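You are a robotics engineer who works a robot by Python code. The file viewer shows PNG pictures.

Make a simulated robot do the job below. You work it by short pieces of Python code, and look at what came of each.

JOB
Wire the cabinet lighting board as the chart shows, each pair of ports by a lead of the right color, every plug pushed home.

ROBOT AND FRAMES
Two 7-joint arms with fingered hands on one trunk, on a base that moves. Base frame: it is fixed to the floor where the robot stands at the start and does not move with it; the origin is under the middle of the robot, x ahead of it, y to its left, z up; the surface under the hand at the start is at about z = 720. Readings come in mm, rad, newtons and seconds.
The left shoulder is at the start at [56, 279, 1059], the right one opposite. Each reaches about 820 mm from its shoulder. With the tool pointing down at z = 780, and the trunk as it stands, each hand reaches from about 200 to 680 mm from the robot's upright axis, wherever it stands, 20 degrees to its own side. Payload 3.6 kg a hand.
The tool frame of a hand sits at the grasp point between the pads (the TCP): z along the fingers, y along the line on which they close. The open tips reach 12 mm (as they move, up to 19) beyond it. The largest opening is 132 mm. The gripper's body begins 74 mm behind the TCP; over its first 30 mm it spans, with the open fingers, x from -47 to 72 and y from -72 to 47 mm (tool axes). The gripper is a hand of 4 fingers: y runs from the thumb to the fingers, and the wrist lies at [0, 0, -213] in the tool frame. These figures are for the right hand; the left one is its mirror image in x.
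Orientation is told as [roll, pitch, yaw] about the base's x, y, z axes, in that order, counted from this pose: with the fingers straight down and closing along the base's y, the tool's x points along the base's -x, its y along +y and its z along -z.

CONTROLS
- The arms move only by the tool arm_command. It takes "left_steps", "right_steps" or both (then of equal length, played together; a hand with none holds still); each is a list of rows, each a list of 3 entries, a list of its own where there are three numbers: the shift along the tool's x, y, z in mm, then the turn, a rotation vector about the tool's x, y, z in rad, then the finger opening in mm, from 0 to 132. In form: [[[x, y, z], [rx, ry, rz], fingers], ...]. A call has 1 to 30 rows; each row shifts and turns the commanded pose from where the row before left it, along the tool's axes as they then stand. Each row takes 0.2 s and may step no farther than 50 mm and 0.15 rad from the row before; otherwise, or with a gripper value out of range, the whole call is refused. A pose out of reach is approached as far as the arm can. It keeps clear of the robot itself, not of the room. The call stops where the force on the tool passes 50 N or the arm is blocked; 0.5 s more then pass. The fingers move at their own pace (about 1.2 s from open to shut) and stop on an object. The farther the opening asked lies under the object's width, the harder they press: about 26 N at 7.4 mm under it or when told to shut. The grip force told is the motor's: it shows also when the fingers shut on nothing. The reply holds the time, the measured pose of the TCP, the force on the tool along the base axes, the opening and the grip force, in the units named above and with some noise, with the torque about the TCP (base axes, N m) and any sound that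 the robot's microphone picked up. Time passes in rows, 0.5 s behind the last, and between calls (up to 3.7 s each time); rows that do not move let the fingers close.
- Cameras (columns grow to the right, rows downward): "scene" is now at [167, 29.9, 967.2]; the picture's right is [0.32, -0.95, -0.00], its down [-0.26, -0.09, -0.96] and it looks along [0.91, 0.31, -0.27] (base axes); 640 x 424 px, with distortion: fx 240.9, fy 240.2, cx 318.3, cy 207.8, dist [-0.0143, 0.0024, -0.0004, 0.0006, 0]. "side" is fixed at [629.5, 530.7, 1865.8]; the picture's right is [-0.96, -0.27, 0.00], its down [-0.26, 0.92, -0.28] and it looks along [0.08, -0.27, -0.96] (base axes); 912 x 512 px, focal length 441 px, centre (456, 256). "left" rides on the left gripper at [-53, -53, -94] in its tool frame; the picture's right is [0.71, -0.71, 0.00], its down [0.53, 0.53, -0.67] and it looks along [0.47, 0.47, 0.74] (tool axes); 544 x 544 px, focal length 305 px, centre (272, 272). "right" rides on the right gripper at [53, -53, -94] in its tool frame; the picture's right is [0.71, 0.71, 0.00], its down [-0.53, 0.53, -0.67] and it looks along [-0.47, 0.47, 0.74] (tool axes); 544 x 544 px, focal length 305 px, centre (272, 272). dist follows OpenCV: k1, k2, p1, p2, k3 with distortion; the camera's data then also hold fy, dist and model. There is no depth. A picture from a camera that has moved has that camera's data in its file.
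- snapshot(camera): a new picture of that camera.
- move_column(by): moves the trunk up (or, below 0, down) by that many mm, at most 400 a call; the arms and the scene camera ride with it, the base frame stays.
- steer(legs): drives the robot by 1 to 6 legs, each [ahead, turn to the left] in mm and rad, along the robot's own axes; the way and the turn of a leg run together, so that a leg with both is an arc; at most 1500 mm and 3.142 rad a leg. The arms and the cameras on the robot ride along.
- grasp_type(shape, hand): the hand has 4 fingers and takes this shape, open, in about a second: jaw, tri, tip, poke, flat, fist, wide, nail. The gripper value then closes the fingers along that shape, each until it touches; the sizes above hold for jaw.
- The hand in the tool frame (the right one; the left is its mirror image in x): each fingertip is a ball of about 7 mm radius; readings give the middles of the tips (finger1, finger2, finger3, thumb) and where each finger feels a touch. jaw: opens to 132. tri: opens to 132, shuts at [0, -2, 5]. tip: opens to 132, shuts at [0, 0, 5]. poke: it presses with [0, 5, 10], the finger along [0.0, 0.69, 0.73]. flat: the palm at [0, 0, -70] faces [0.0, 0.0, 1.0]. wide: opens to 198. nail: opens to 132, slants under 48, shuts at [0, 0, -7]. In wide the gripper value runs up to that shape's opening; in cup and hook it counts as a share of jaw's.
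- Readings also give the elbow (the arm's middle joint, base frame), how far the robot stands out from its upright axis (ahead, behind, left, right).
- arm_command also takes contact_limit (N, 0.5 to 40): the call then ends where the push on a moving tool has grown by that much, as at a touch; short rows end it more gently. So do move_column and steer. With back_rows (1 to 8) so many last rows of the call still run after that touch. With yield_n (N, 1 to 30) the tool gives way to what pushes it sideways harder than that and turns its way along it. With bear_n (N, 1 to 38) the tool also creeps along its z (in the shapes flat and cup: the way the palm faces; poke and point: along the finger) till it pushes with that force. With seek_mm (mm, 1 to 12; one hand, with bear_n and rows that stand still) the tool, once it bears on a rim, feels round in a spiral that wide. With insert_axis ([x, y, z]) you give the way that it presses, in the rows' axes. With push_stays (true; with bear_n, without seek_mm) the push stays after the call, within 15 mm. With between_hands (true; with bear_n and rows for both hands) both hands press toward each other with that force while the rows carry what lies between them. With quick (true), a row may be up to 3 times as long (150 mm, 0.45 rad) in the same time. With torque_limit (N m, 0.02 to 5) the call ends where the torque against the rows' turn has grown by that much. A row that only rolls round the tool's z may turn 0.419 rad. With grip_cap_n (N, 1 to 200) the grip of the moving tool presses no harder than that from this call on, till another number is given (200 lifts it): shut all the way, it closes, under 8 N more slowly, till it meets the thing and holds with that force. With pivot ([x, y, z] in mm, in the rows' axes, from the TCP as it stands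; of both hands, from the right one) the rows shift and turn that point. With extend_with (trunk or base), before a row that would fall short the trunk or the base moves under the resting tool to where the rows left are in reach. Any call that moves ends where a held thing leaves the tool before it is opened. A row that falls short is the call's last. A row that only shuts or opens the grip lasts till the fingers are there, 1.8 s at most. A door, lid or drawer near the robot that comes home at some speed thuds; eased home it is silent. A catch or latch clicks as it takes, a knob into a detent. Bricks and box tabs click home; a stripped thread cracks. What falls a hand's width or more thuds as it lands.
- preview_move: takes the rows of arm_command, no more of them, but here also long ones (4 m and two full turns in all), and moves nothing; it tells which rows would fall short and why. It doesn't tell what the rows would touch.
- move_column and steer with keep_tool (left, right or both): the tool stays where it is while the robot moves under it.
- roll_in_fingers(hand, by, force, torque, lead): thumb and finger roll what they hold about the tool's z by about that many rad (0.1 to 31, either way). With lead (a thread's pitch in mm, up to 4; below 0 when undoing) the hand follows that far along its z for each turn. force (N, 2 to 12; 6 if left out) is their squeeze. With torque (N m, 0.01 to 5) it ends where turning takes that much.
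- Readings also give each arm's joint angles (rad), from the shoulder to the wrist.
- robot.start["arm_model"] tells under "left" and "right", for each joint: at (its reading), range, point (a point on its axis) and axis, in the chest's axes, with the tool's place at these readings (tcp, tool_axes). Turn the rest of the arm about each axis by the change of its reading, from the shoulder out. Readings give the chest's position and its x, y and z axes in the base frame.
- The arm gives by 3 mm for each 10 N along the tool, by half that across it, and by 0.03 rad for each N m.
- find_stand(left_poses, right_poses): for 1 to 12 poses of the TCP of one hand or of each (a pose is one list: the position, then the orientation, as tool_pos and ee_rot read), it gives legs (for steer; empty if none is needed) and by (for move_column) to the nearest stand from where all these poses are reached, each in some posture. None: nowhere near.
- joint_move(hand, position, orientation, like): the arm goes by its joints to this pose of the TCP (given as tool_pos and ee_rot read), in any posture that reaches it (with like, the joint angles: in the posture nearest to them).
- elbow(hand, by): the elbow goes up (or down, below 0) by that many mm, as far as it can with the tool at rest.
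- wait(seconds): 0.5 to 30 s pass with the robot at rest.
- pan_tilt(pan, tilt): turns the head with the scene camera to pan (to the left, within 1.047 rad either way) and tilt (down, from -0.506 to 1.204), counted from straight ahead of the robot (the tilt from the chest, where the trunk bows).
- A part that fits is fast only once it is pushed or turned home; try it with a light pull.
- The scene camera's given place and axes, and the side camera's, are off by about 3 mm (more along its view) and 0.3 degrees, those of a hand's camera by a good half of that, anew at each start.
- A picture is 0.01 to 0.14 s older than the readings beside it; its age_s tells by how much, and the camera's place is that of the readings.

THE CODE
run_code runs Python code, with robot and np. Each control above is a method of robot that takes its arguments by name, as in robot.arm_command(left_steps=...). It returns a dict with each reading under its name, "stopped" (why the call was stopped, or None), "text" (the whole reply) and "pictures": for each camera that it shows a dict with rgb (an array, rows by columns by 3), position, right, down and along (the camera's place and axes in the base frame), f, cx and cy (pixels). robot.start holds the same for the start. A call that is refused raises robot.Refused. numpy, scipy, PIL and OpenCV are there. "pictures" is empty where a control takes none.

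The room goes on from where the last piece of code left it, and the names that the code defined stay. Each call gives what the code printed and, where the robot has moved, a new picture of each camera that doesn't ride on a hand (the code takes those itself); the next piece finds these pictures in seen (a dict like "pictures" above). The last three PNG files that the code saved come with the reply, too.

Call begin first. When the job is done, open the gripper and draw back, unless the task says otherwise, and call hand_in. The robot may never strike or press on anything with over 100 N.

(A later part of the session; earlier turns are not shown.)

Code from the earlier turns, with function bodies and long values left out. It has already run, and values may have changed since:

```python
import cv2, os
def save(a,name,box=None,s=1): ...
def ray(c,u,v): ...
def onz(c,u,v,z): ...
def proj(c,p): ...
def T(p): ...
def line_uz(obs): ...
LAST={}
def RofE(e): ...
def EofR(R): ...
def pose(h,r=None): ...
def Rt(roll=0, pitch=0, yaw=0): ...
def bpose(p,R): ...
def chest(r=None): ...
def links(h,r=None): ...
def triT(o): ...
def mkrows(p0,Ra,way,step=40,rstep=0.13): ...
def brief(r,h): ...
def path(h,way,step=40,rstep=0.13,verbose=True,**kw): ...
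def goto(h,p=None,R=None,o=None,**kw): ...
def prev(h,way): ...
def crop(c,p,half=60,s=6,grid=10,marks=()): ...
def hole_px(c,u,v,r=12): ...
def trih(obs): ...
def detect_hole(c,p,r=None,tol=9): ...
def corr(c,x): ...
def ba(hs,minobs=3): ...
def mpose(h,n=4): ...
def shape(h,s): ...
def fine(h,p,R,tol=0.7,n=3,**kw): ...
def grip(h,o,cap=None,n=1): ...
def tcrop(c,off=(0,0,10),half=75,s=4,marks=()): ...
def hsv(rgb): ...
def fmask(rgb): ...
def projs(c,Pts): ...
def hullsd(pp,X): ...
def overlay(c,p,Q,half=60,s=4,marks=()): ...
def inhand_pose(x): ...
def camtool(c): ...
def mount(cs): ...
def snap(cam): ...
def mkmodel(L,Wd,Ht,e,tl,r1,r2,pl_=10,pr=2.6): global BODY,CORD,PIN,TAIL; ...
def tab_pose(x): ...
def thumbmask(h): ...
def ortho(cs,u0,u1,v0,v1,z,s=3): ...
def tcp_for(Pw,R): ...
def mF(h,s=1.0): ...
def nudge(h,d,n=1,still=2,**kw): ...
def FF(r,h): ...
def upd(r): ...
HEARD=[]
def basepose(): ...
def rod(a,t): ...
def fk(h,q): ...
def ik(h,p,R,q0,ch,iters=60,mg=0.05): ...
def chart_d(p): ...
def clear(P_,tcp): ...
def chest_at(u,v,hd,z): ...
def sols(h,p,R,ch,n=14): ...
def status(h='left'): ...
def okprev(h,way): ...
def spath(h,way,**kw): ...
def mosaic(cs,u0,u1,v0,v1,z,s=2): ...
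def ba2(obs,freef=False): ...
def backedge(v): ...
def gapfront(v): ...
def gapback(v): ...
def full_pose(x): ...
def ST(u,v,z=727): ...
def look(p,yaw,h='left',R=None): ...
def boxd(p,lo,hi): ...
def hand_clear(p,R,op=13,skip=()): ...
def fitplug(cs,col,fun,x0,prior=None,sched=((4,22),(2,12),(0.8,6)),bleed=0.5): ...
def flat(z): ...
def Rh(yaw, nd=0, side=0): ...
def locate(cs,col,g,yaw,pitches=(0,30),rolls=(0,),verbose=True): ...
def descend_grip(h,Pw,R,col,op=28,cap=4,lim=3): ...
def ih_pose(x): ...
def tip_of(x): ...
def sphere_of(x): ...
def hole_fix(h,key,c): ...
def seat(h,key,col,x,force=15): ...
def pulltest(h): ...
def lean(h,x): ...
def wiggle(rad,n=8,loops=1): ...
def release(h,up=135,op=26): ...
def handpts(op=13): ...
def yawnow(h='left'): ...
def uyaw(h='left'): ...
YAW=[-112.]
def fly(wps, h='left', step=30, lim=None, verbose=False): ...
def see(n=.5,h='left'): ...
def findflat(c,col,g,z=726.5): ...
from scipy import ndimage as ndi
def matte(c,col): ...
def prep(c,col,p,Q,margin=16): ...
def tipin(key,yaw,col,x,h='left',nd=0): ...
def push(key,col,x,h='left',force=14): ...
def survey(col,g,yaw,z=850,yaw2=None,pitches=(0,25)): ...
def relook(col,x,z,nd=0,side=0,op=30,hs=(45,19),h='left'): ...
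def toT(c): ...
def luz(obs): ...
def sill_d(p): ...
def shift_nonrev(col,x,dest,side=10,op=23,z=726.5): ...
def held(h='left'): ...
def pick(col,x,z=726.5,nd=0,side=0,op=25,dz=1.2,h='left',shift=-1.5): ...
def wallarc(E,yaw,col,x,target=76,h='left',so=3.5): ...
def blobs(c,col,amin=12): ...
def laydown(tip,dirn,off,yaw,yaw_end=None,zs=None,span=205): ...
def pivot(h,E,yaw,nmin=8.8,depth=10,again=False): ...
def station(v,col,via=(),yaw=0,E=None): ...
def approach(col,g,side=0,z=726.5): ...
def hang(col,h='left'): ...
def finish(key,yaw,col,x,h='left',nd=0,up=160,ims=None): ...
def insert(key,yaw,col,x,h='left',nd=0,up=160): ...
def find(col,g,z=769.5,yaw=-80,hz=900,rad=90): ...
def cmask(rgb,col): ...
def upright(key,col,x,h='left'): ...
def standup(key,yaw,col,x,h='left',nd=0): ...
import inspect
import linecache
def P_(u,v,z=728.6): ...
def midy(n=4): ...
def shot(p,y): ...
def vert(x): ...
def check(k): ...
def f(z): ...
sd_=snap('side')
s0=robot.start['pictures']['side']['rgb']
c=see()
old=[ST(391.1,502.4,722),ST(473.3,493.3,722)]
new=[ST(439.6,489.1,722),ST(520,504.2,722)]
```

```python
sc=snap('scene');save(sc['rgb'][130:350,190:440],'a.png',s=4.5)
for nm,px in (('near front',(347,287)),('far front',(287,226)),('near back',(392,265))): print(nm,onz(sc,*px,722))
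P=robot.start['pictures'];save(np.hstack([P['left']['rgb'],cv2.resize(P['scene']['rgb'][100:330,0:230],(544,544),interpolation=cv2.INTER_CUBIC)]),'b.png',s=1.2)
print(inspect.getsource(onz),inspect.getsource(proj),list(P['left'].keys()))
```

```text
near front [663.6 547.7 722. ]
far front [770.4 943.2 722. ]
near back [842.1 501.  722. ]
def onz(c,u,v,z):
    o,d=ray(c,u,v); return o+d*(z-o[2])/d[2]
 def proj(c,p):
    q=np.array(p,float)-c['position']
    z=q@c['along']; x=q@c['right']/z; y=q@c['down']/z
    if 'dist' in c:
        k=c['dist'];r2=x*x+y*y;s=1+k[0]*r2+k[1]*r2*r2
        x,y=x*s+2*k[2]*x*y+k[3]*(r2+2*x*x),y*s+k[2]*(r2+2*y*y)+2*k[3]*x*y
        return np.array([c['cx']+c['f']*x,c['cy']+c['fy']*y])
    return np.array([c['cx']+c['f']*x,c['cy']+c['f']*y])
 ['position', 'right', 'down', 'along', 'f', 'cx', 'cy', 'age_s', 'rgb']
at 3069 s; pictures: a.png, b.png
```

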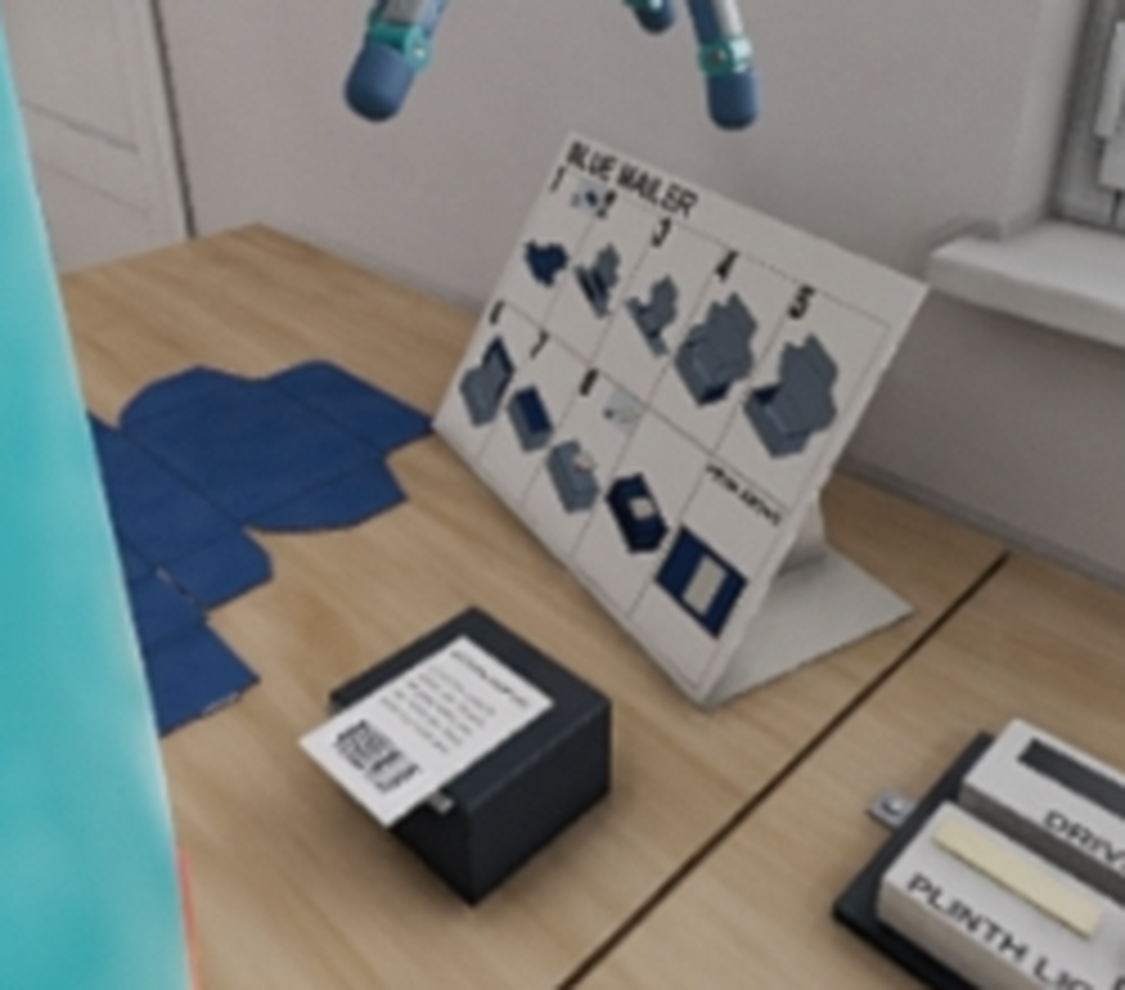

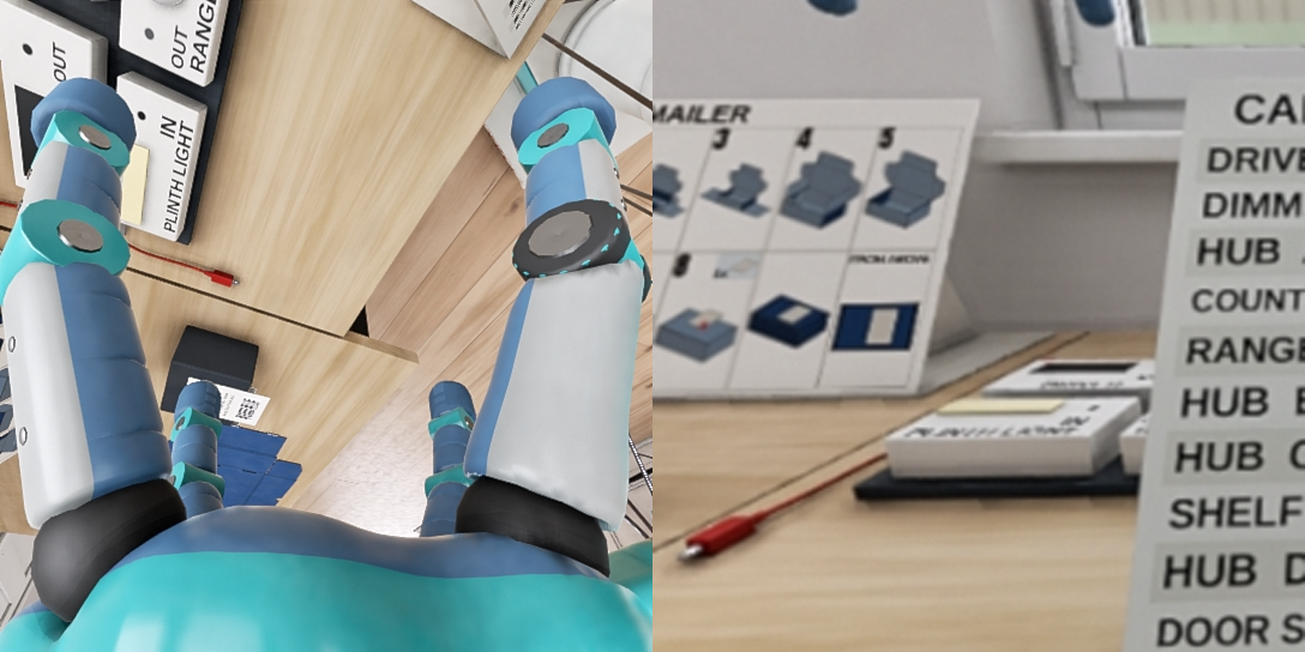

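```python
nf=np.array([662.8,545.5,722]);n_=np.array([np.cos(np.radians(-15.4)),np.sin(np.radians(-15.4)),0]);w_=np.array([-n_[1],n_[0],0])
o,d=ray(sc,190+928/4.5,130+287/4.5);t=((nf-o)@w_)/(d@w_);top=o+t*d;print('top corner',top,(top-nf)@n_)
slope=((top-nf)@n_)/(top[2]-722);print('slope',slope,'blank corner',onz(sc,190+405/4.5,130+497/4.5,721),onz(sc,190+432/4.5,130+425/4.5,721))
zc=850;Cp=nf+45*w_+n_*slope*(zc-722)+[0,0,zc-722];print('contact',Cp)
tipf=np.array(LAST['left_fingertips'][0]);print(tipf);Y=-10;R=Rh(Y)
p0=Cp-n_*32-R@tipf;p1=Cp+np.array([96,-15,0])-R@tipf;print(p0,p1)
print(okprev('left',[(p0+[0,0,200],R),(p0,R),(p1,R)]))
fly([(p0+[-10,0,190],Y),(p0+[-5,0,0],Y)],lim=3,step=20);print(status(),pose('left')[0])
c=see();save(c['rgb'],'b.png');sc=snap('scene');save(sc['rgb'][130:350,190:440],'a.png',s=3)
```

```text
top corner [804.1 506.6 982.8] 146.53380480833505
slope 0.5619642508042129 blank corner [683.  879.9 721. ] [777.  957.8 721. ]
contact [744.1 569.8 850. ]
[-94.    0.   -7.1]
[620.7 594.6 842.9] [747.5 571.1 842.9]
PREVIEW left hand would fall short: row 3 (row 3: the arm is stretched; short by 24.0 mm and 0.0 rad; the last pose is in reach with the trunk moved by -50.0 mm; with extend_with the robot looks for a place from which the rows are in reach)
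False
q=[0.53, 1.14, -1.03, 1.27, -1.78, 1.02, -1.25] clear=[435.4 268.7] [615.6 593.7 840.1]
at 3084 s; pictures: scene, side, b.png, a.png
```

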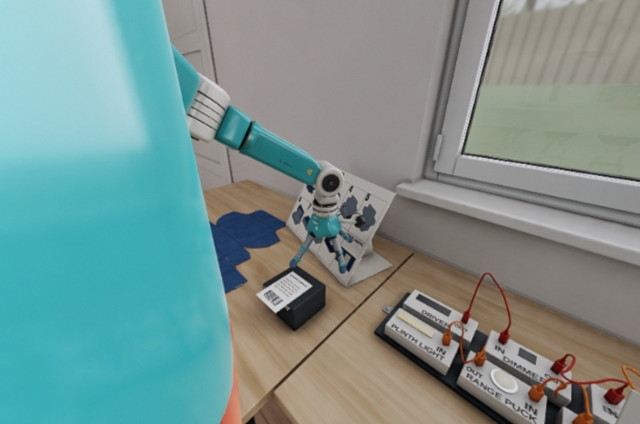

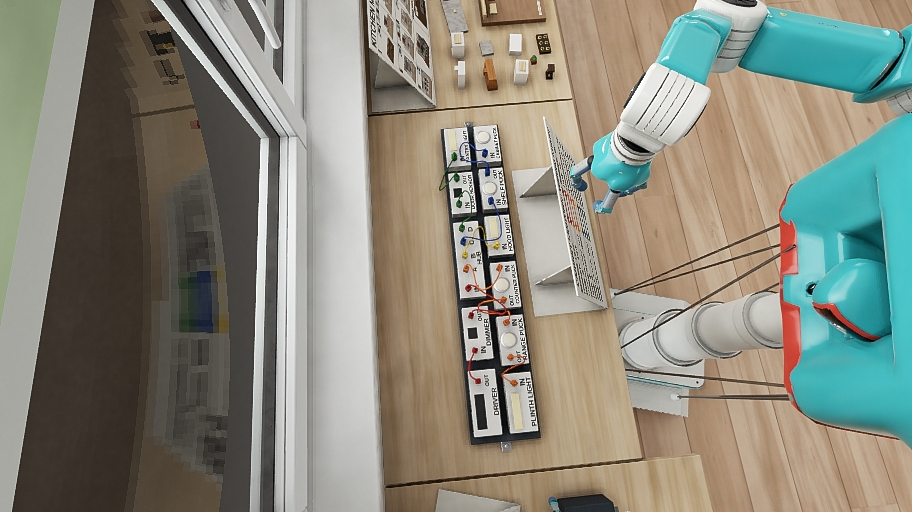

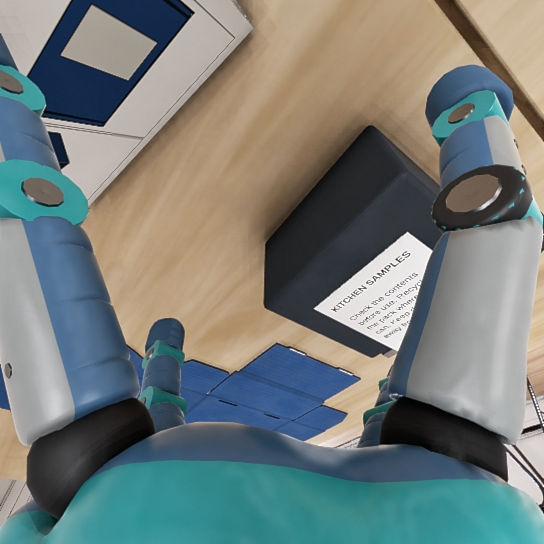

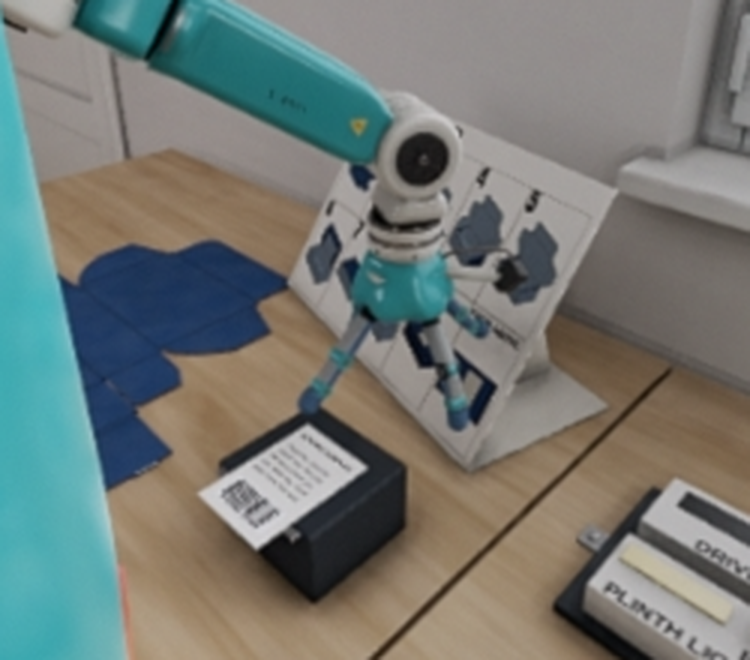

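```python
print('right',pose('right')[0])
upd(robot.move_column(by=-85,keep_tool='left'));print(pose('left')[0],pose('right')[0],status(),LAST['stopped'])
pc=Cp-n_*8-R@tipf;dv=np.array([96,-15,0.])
print(okprev('left',[(pc,R),(pc+dv,R)]))
ims=[];ims2=[]
for f_ in (0.12,0.4,0.65):
    r=goto('left',pc+dv*f_,R,step=4,contact_limit=8,verbose=False)
    print(f_,pose('left')[0],r['stopped'],r['left_contact_force'],r.get('left_touch'))
    ims.append(snap('side')['rgb'][470:512,380:560]);ims2.append(snap('scene')['rgb'][140:320,230:430])
    if r['stopped']: break
save(np.vstack([s0[470:512,380:560]]+ims),'a.png',s=5);save(np.hstack(ims2),'b.png',s=2.4)
```

```text
right [ 522.4   -6.3 1236.6]
[615.8 593.7 840.5] [ 522.7   -6.8 1152.5] q=[0.58, 1.34, -1.0, 1.51, -1.71, 1.13, -1.17] clear=[435.1 270.3] None
True
0.12 [656.5 587.9 843.7] None [0.5, -0.6, 0.6] [[-102.8, -4.3, -7.4], None, None, None]
0.4 [681.1 581.3 842.9] None [-1.2, 0.1, 0.5] None
0.65 [708.1 580.1 842.1] None [-1.1, 0.1, -0.3] [[-102.7, 3.9, -7.9], None, None, None]
at 3092 s; pictures: scene, side, a.png, b.png
```

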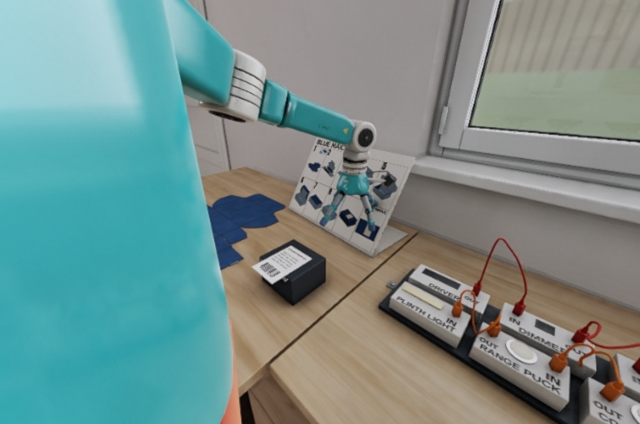

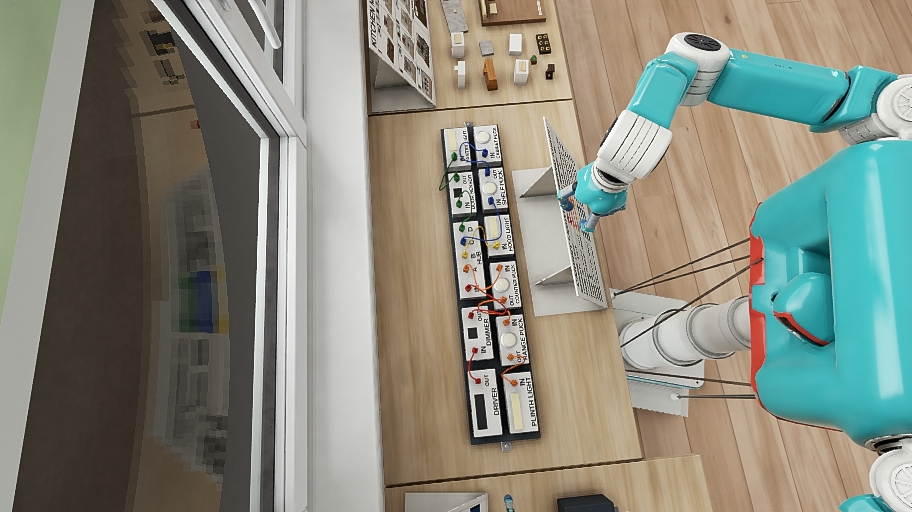

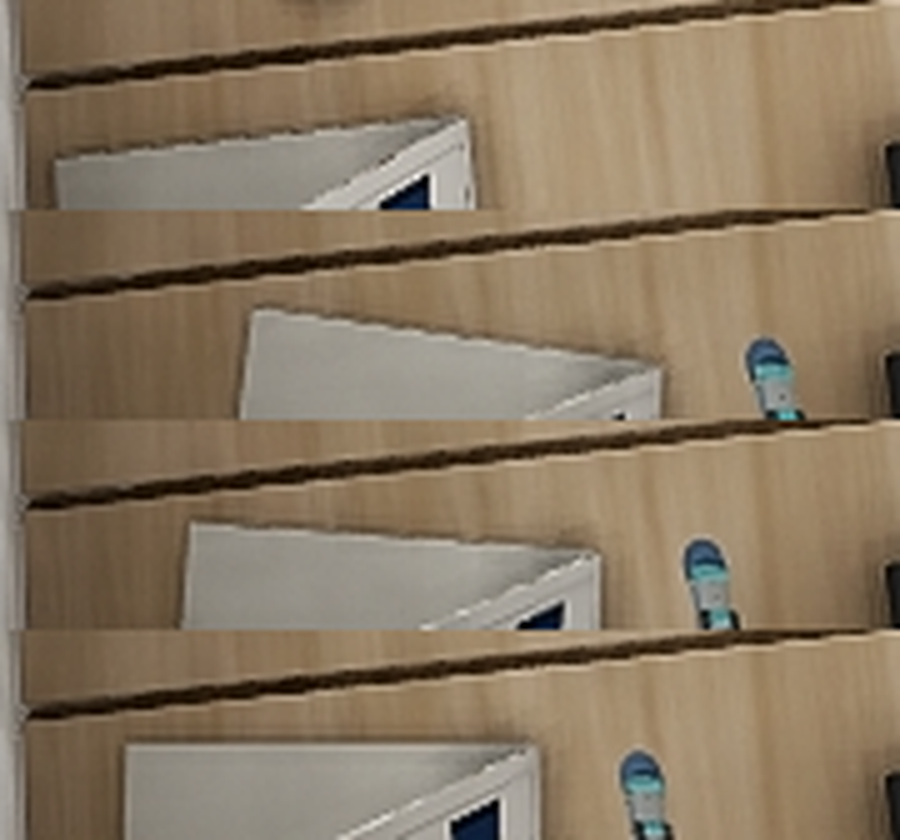

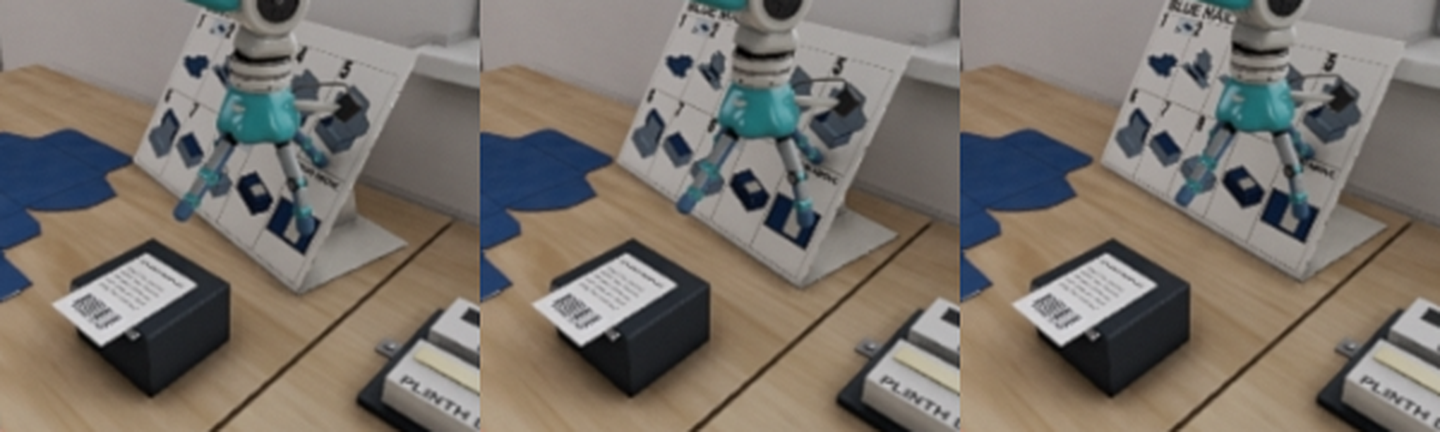

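```python
print(ST(405.2,492.8,722),ST(487.6,492.8,722))
q,Q=pose('left')
r=goto('left',q+[28,-1,0],R,step=3,contact_limit=5,verbose=False);print(pose('left')[0],r['stopped'],r['left_contact_force'])
q,Q=pose('left');goto('left',q+[-45,5,0],R,step=10,contact_limit=4,verbose=False)
fly([([660,560,1000],Y),([560,500,1080],Y)],lim=3,step=20);print(status())
upd(robot.wait(seconds=1))
sd_=snap('side');sc=snap('scene')
save(np.vstack([s0[470:512,380:640],sd_['rgb'][470:512,380:640]]),'a.png',s=5);save(sc['rgb'][120:330,200:450],'b.png',s=4)
```

```text
[925.9 491.5 722. ] [734.3 512.  722. ]
[737.4 578.  843.3] None [-0.9, -0.3, -0.1]
q=[0.92, 1.61, -0.81, 2.05, -1.43, 1.56, -0.76] clear=[377. 387.]
at 3111 s; pictures: scene, side, a.png, b.png
```

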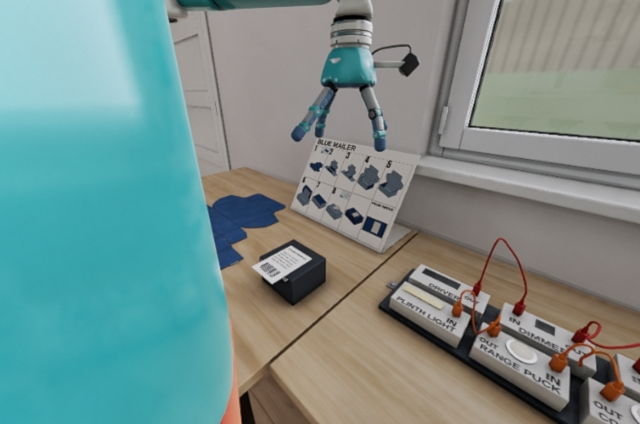

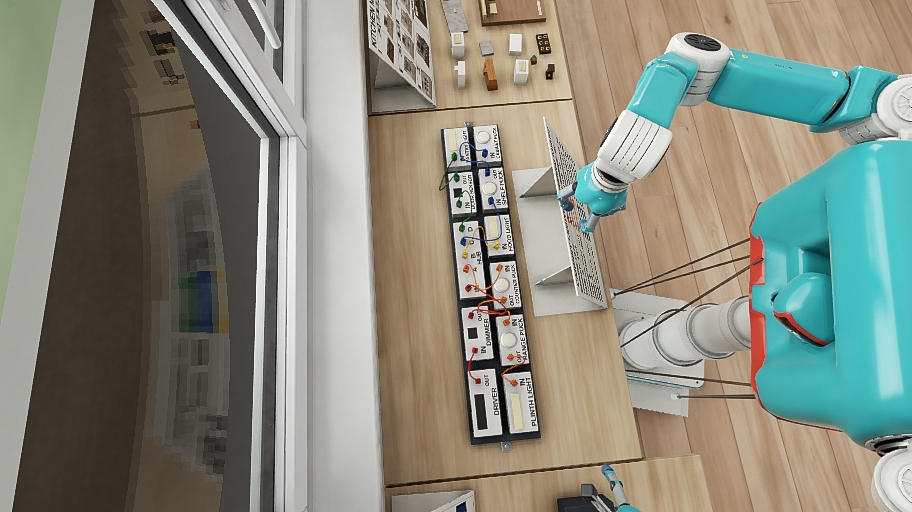

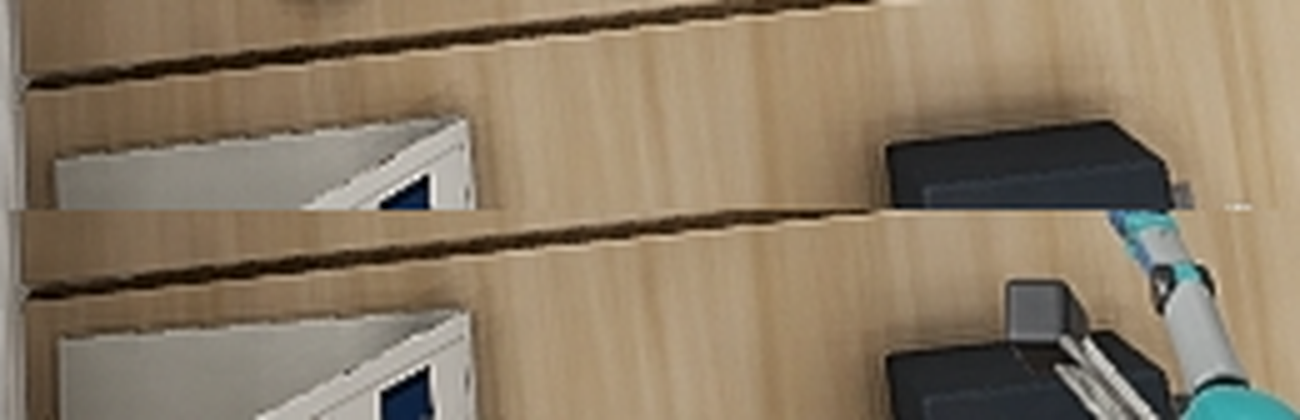

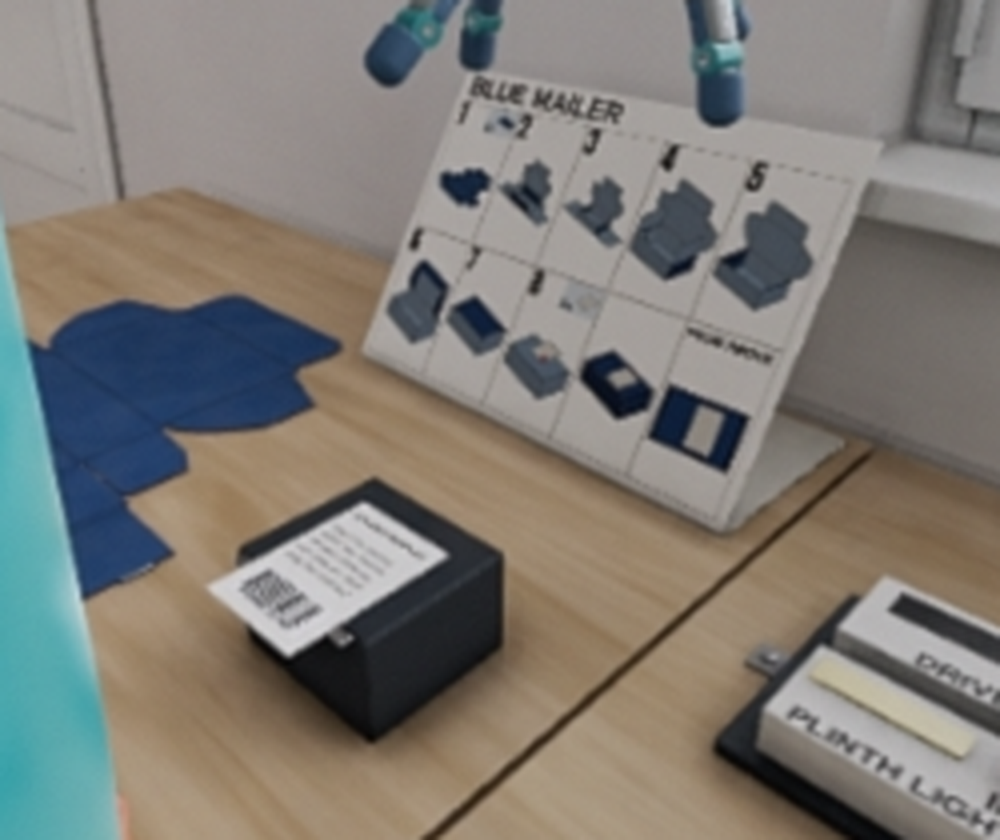

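```python
print(ST(392.2,495.8,722),ST(473.6,490.2,722),old)
upd(robot.move_column(by=85));r=upd(robot.steer(legs=[[-120,0]]));print(r['stopped'],basepose(),pose('left')[0],pose('right')[0])
upd(robot.wait(seconds=2));sd_=snap('side');cl=snap('left')
a=s0.astype(float);b=sd_['rgb'].astype(float);b*=a[:,300:370].mean((0,1))/b[:,300:370].mean((0,1))
df=np.clip(ndi.gaussian_filter(np.abs(a-b).max(2),1)*3,0,255).astype(np.uint8)
save(np.hstack([s0[:,350:720],sd_['rgb'][:,350:720],np.dstack([df]*3)[:,350:720]]),'a.png',s=1.6)
L0=robot.start['pictures']['left']
print('blank corners at start',T(onz(L0,302/1.2,463/1.2,721)),T(onz(L0,287/1.2,438/1.2,721)))
save(np.hstack([cv2.resize(L0['rgb'][300:440,130:270],(560,560),interpolation=cv2.INTER_CUBIC),cv2.resize(cl['rgb'],(560,560))]),'b.png')
```

```text
[956.6 494.6 722. ] [766.2 503.  722. ] [array([960. , 508.1, 722. ]), array([767.6, 509.5, 722. ])]
None [-25.8 239.4 -16. ] [ 445.2  536.3 1167.3] [ 407.1   29.9 1237.8]
blank corners at start [275.8 862.1 721. ] [339.5 778.9 721. ]
at 3116 s; pictures: scene, side, a.png, b.png
```

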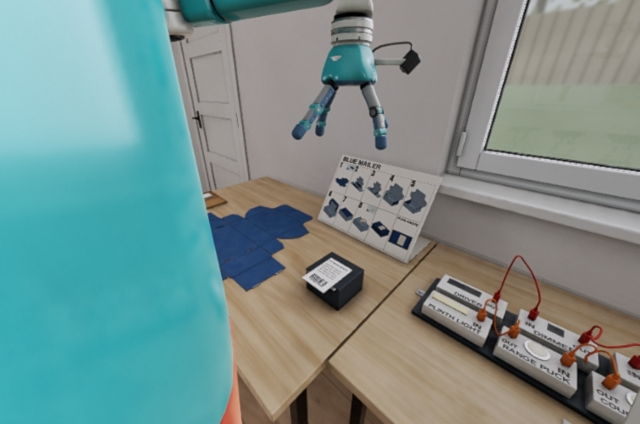

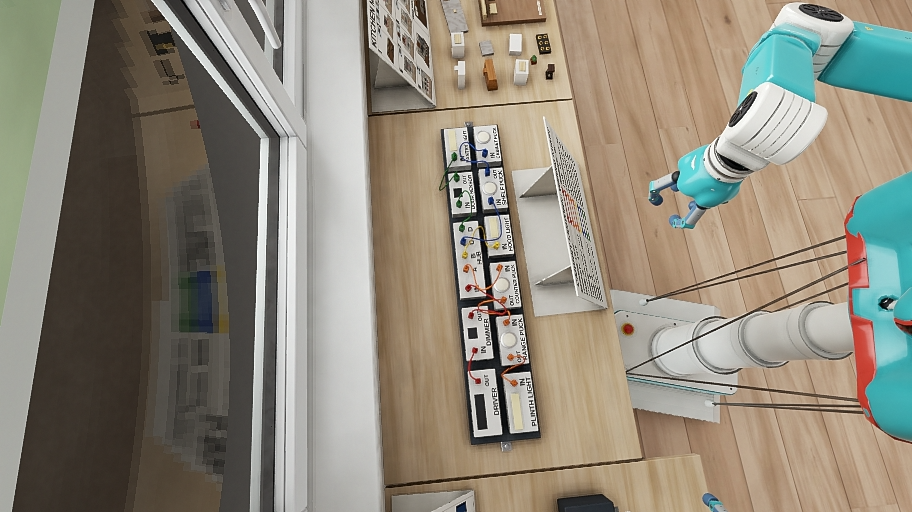

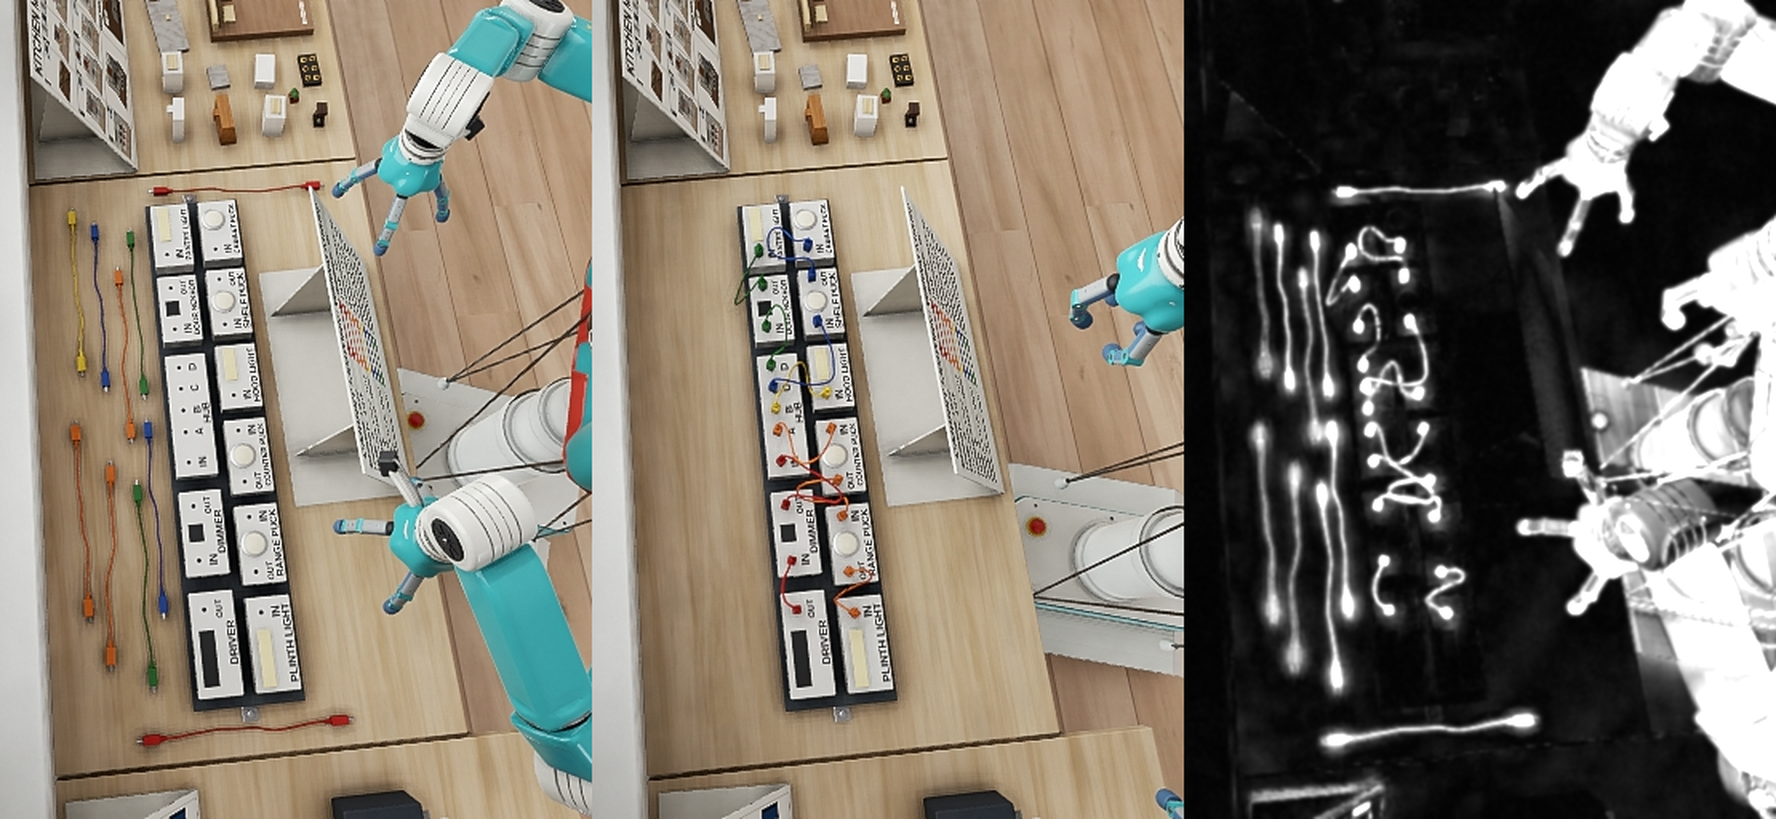

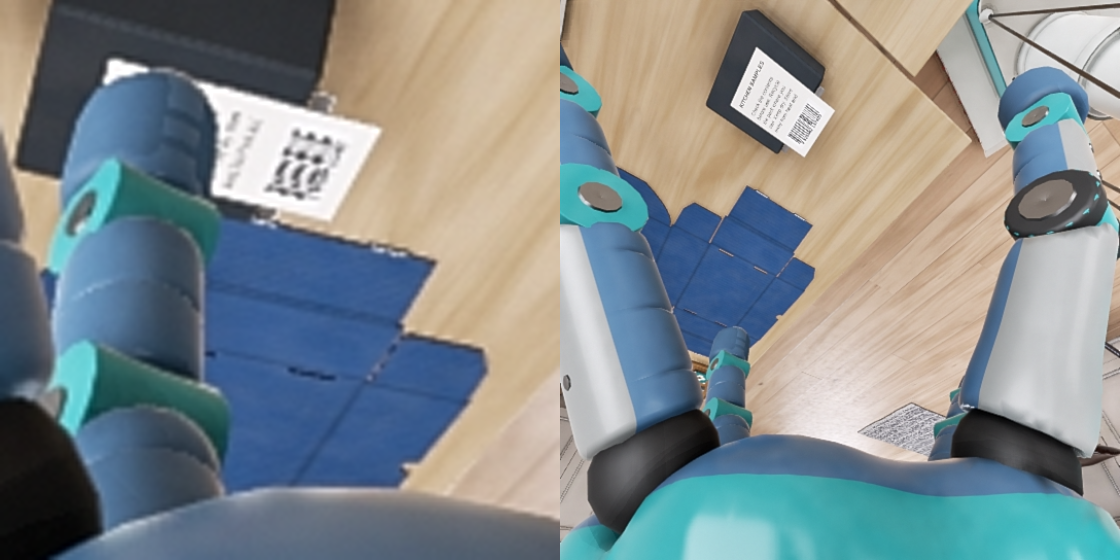

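```python
print('blank now',onz(cl,244.8,218.6,721),onz(cl,247.7,258.4,721))
r=upd(robot.arm_command(right_steps=[[[0,0,0],[0,0,0],132]]*4,left_steps=[[[0,0,0],[0,0,0],132]]*4));upd(robot.wait(seconds=2))
print(LAST['left_opening'],LAST['right_opening'],pose('left')[0],pose('right')[0],[h for h in HEARD if 'snap' not in str(h[1])])
sd_=snap('side');save(np.ascontiguousarray(np.rot90(sd_['rgb'][110:460,420:560],-1)),'a.png',s=4)
```

```text
blank now [342.4 779.7 721. ] [281.  864.7 721. ]
130.9 130.8 [ 445.7  535.2 1164.6] [ 409.8   30.6 1235.9] []
at 3120 s; pictures: scene, side, a.png
```

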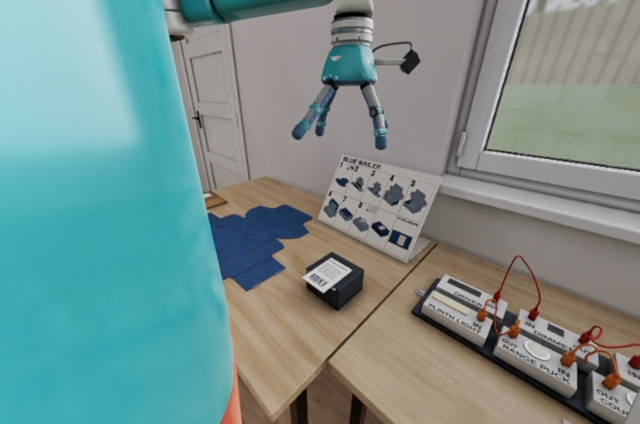

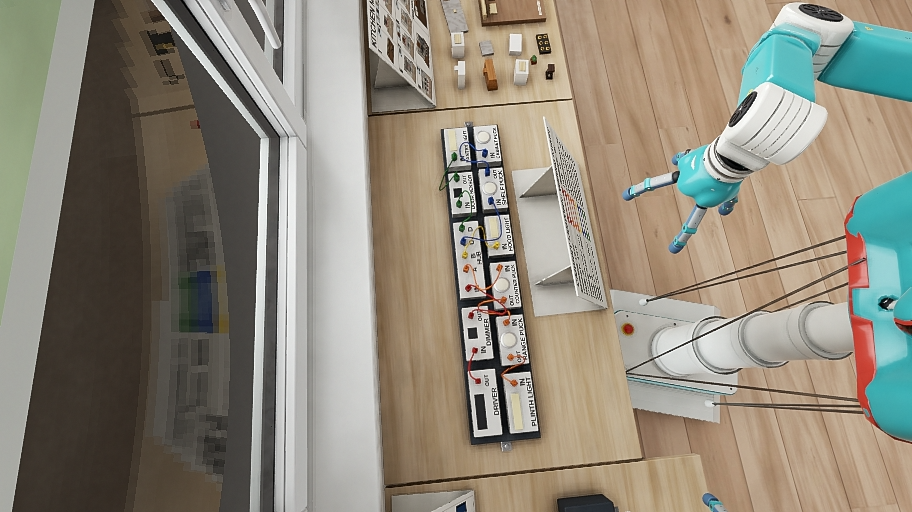

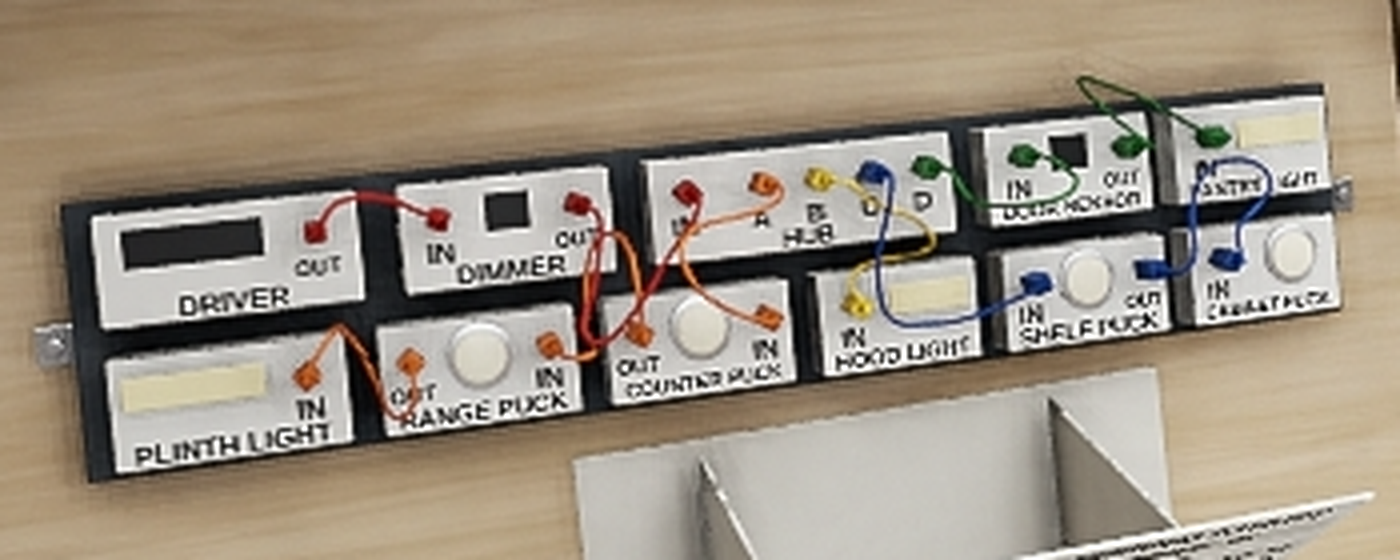

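Request:
hand_in()

```text
Handed in.
```

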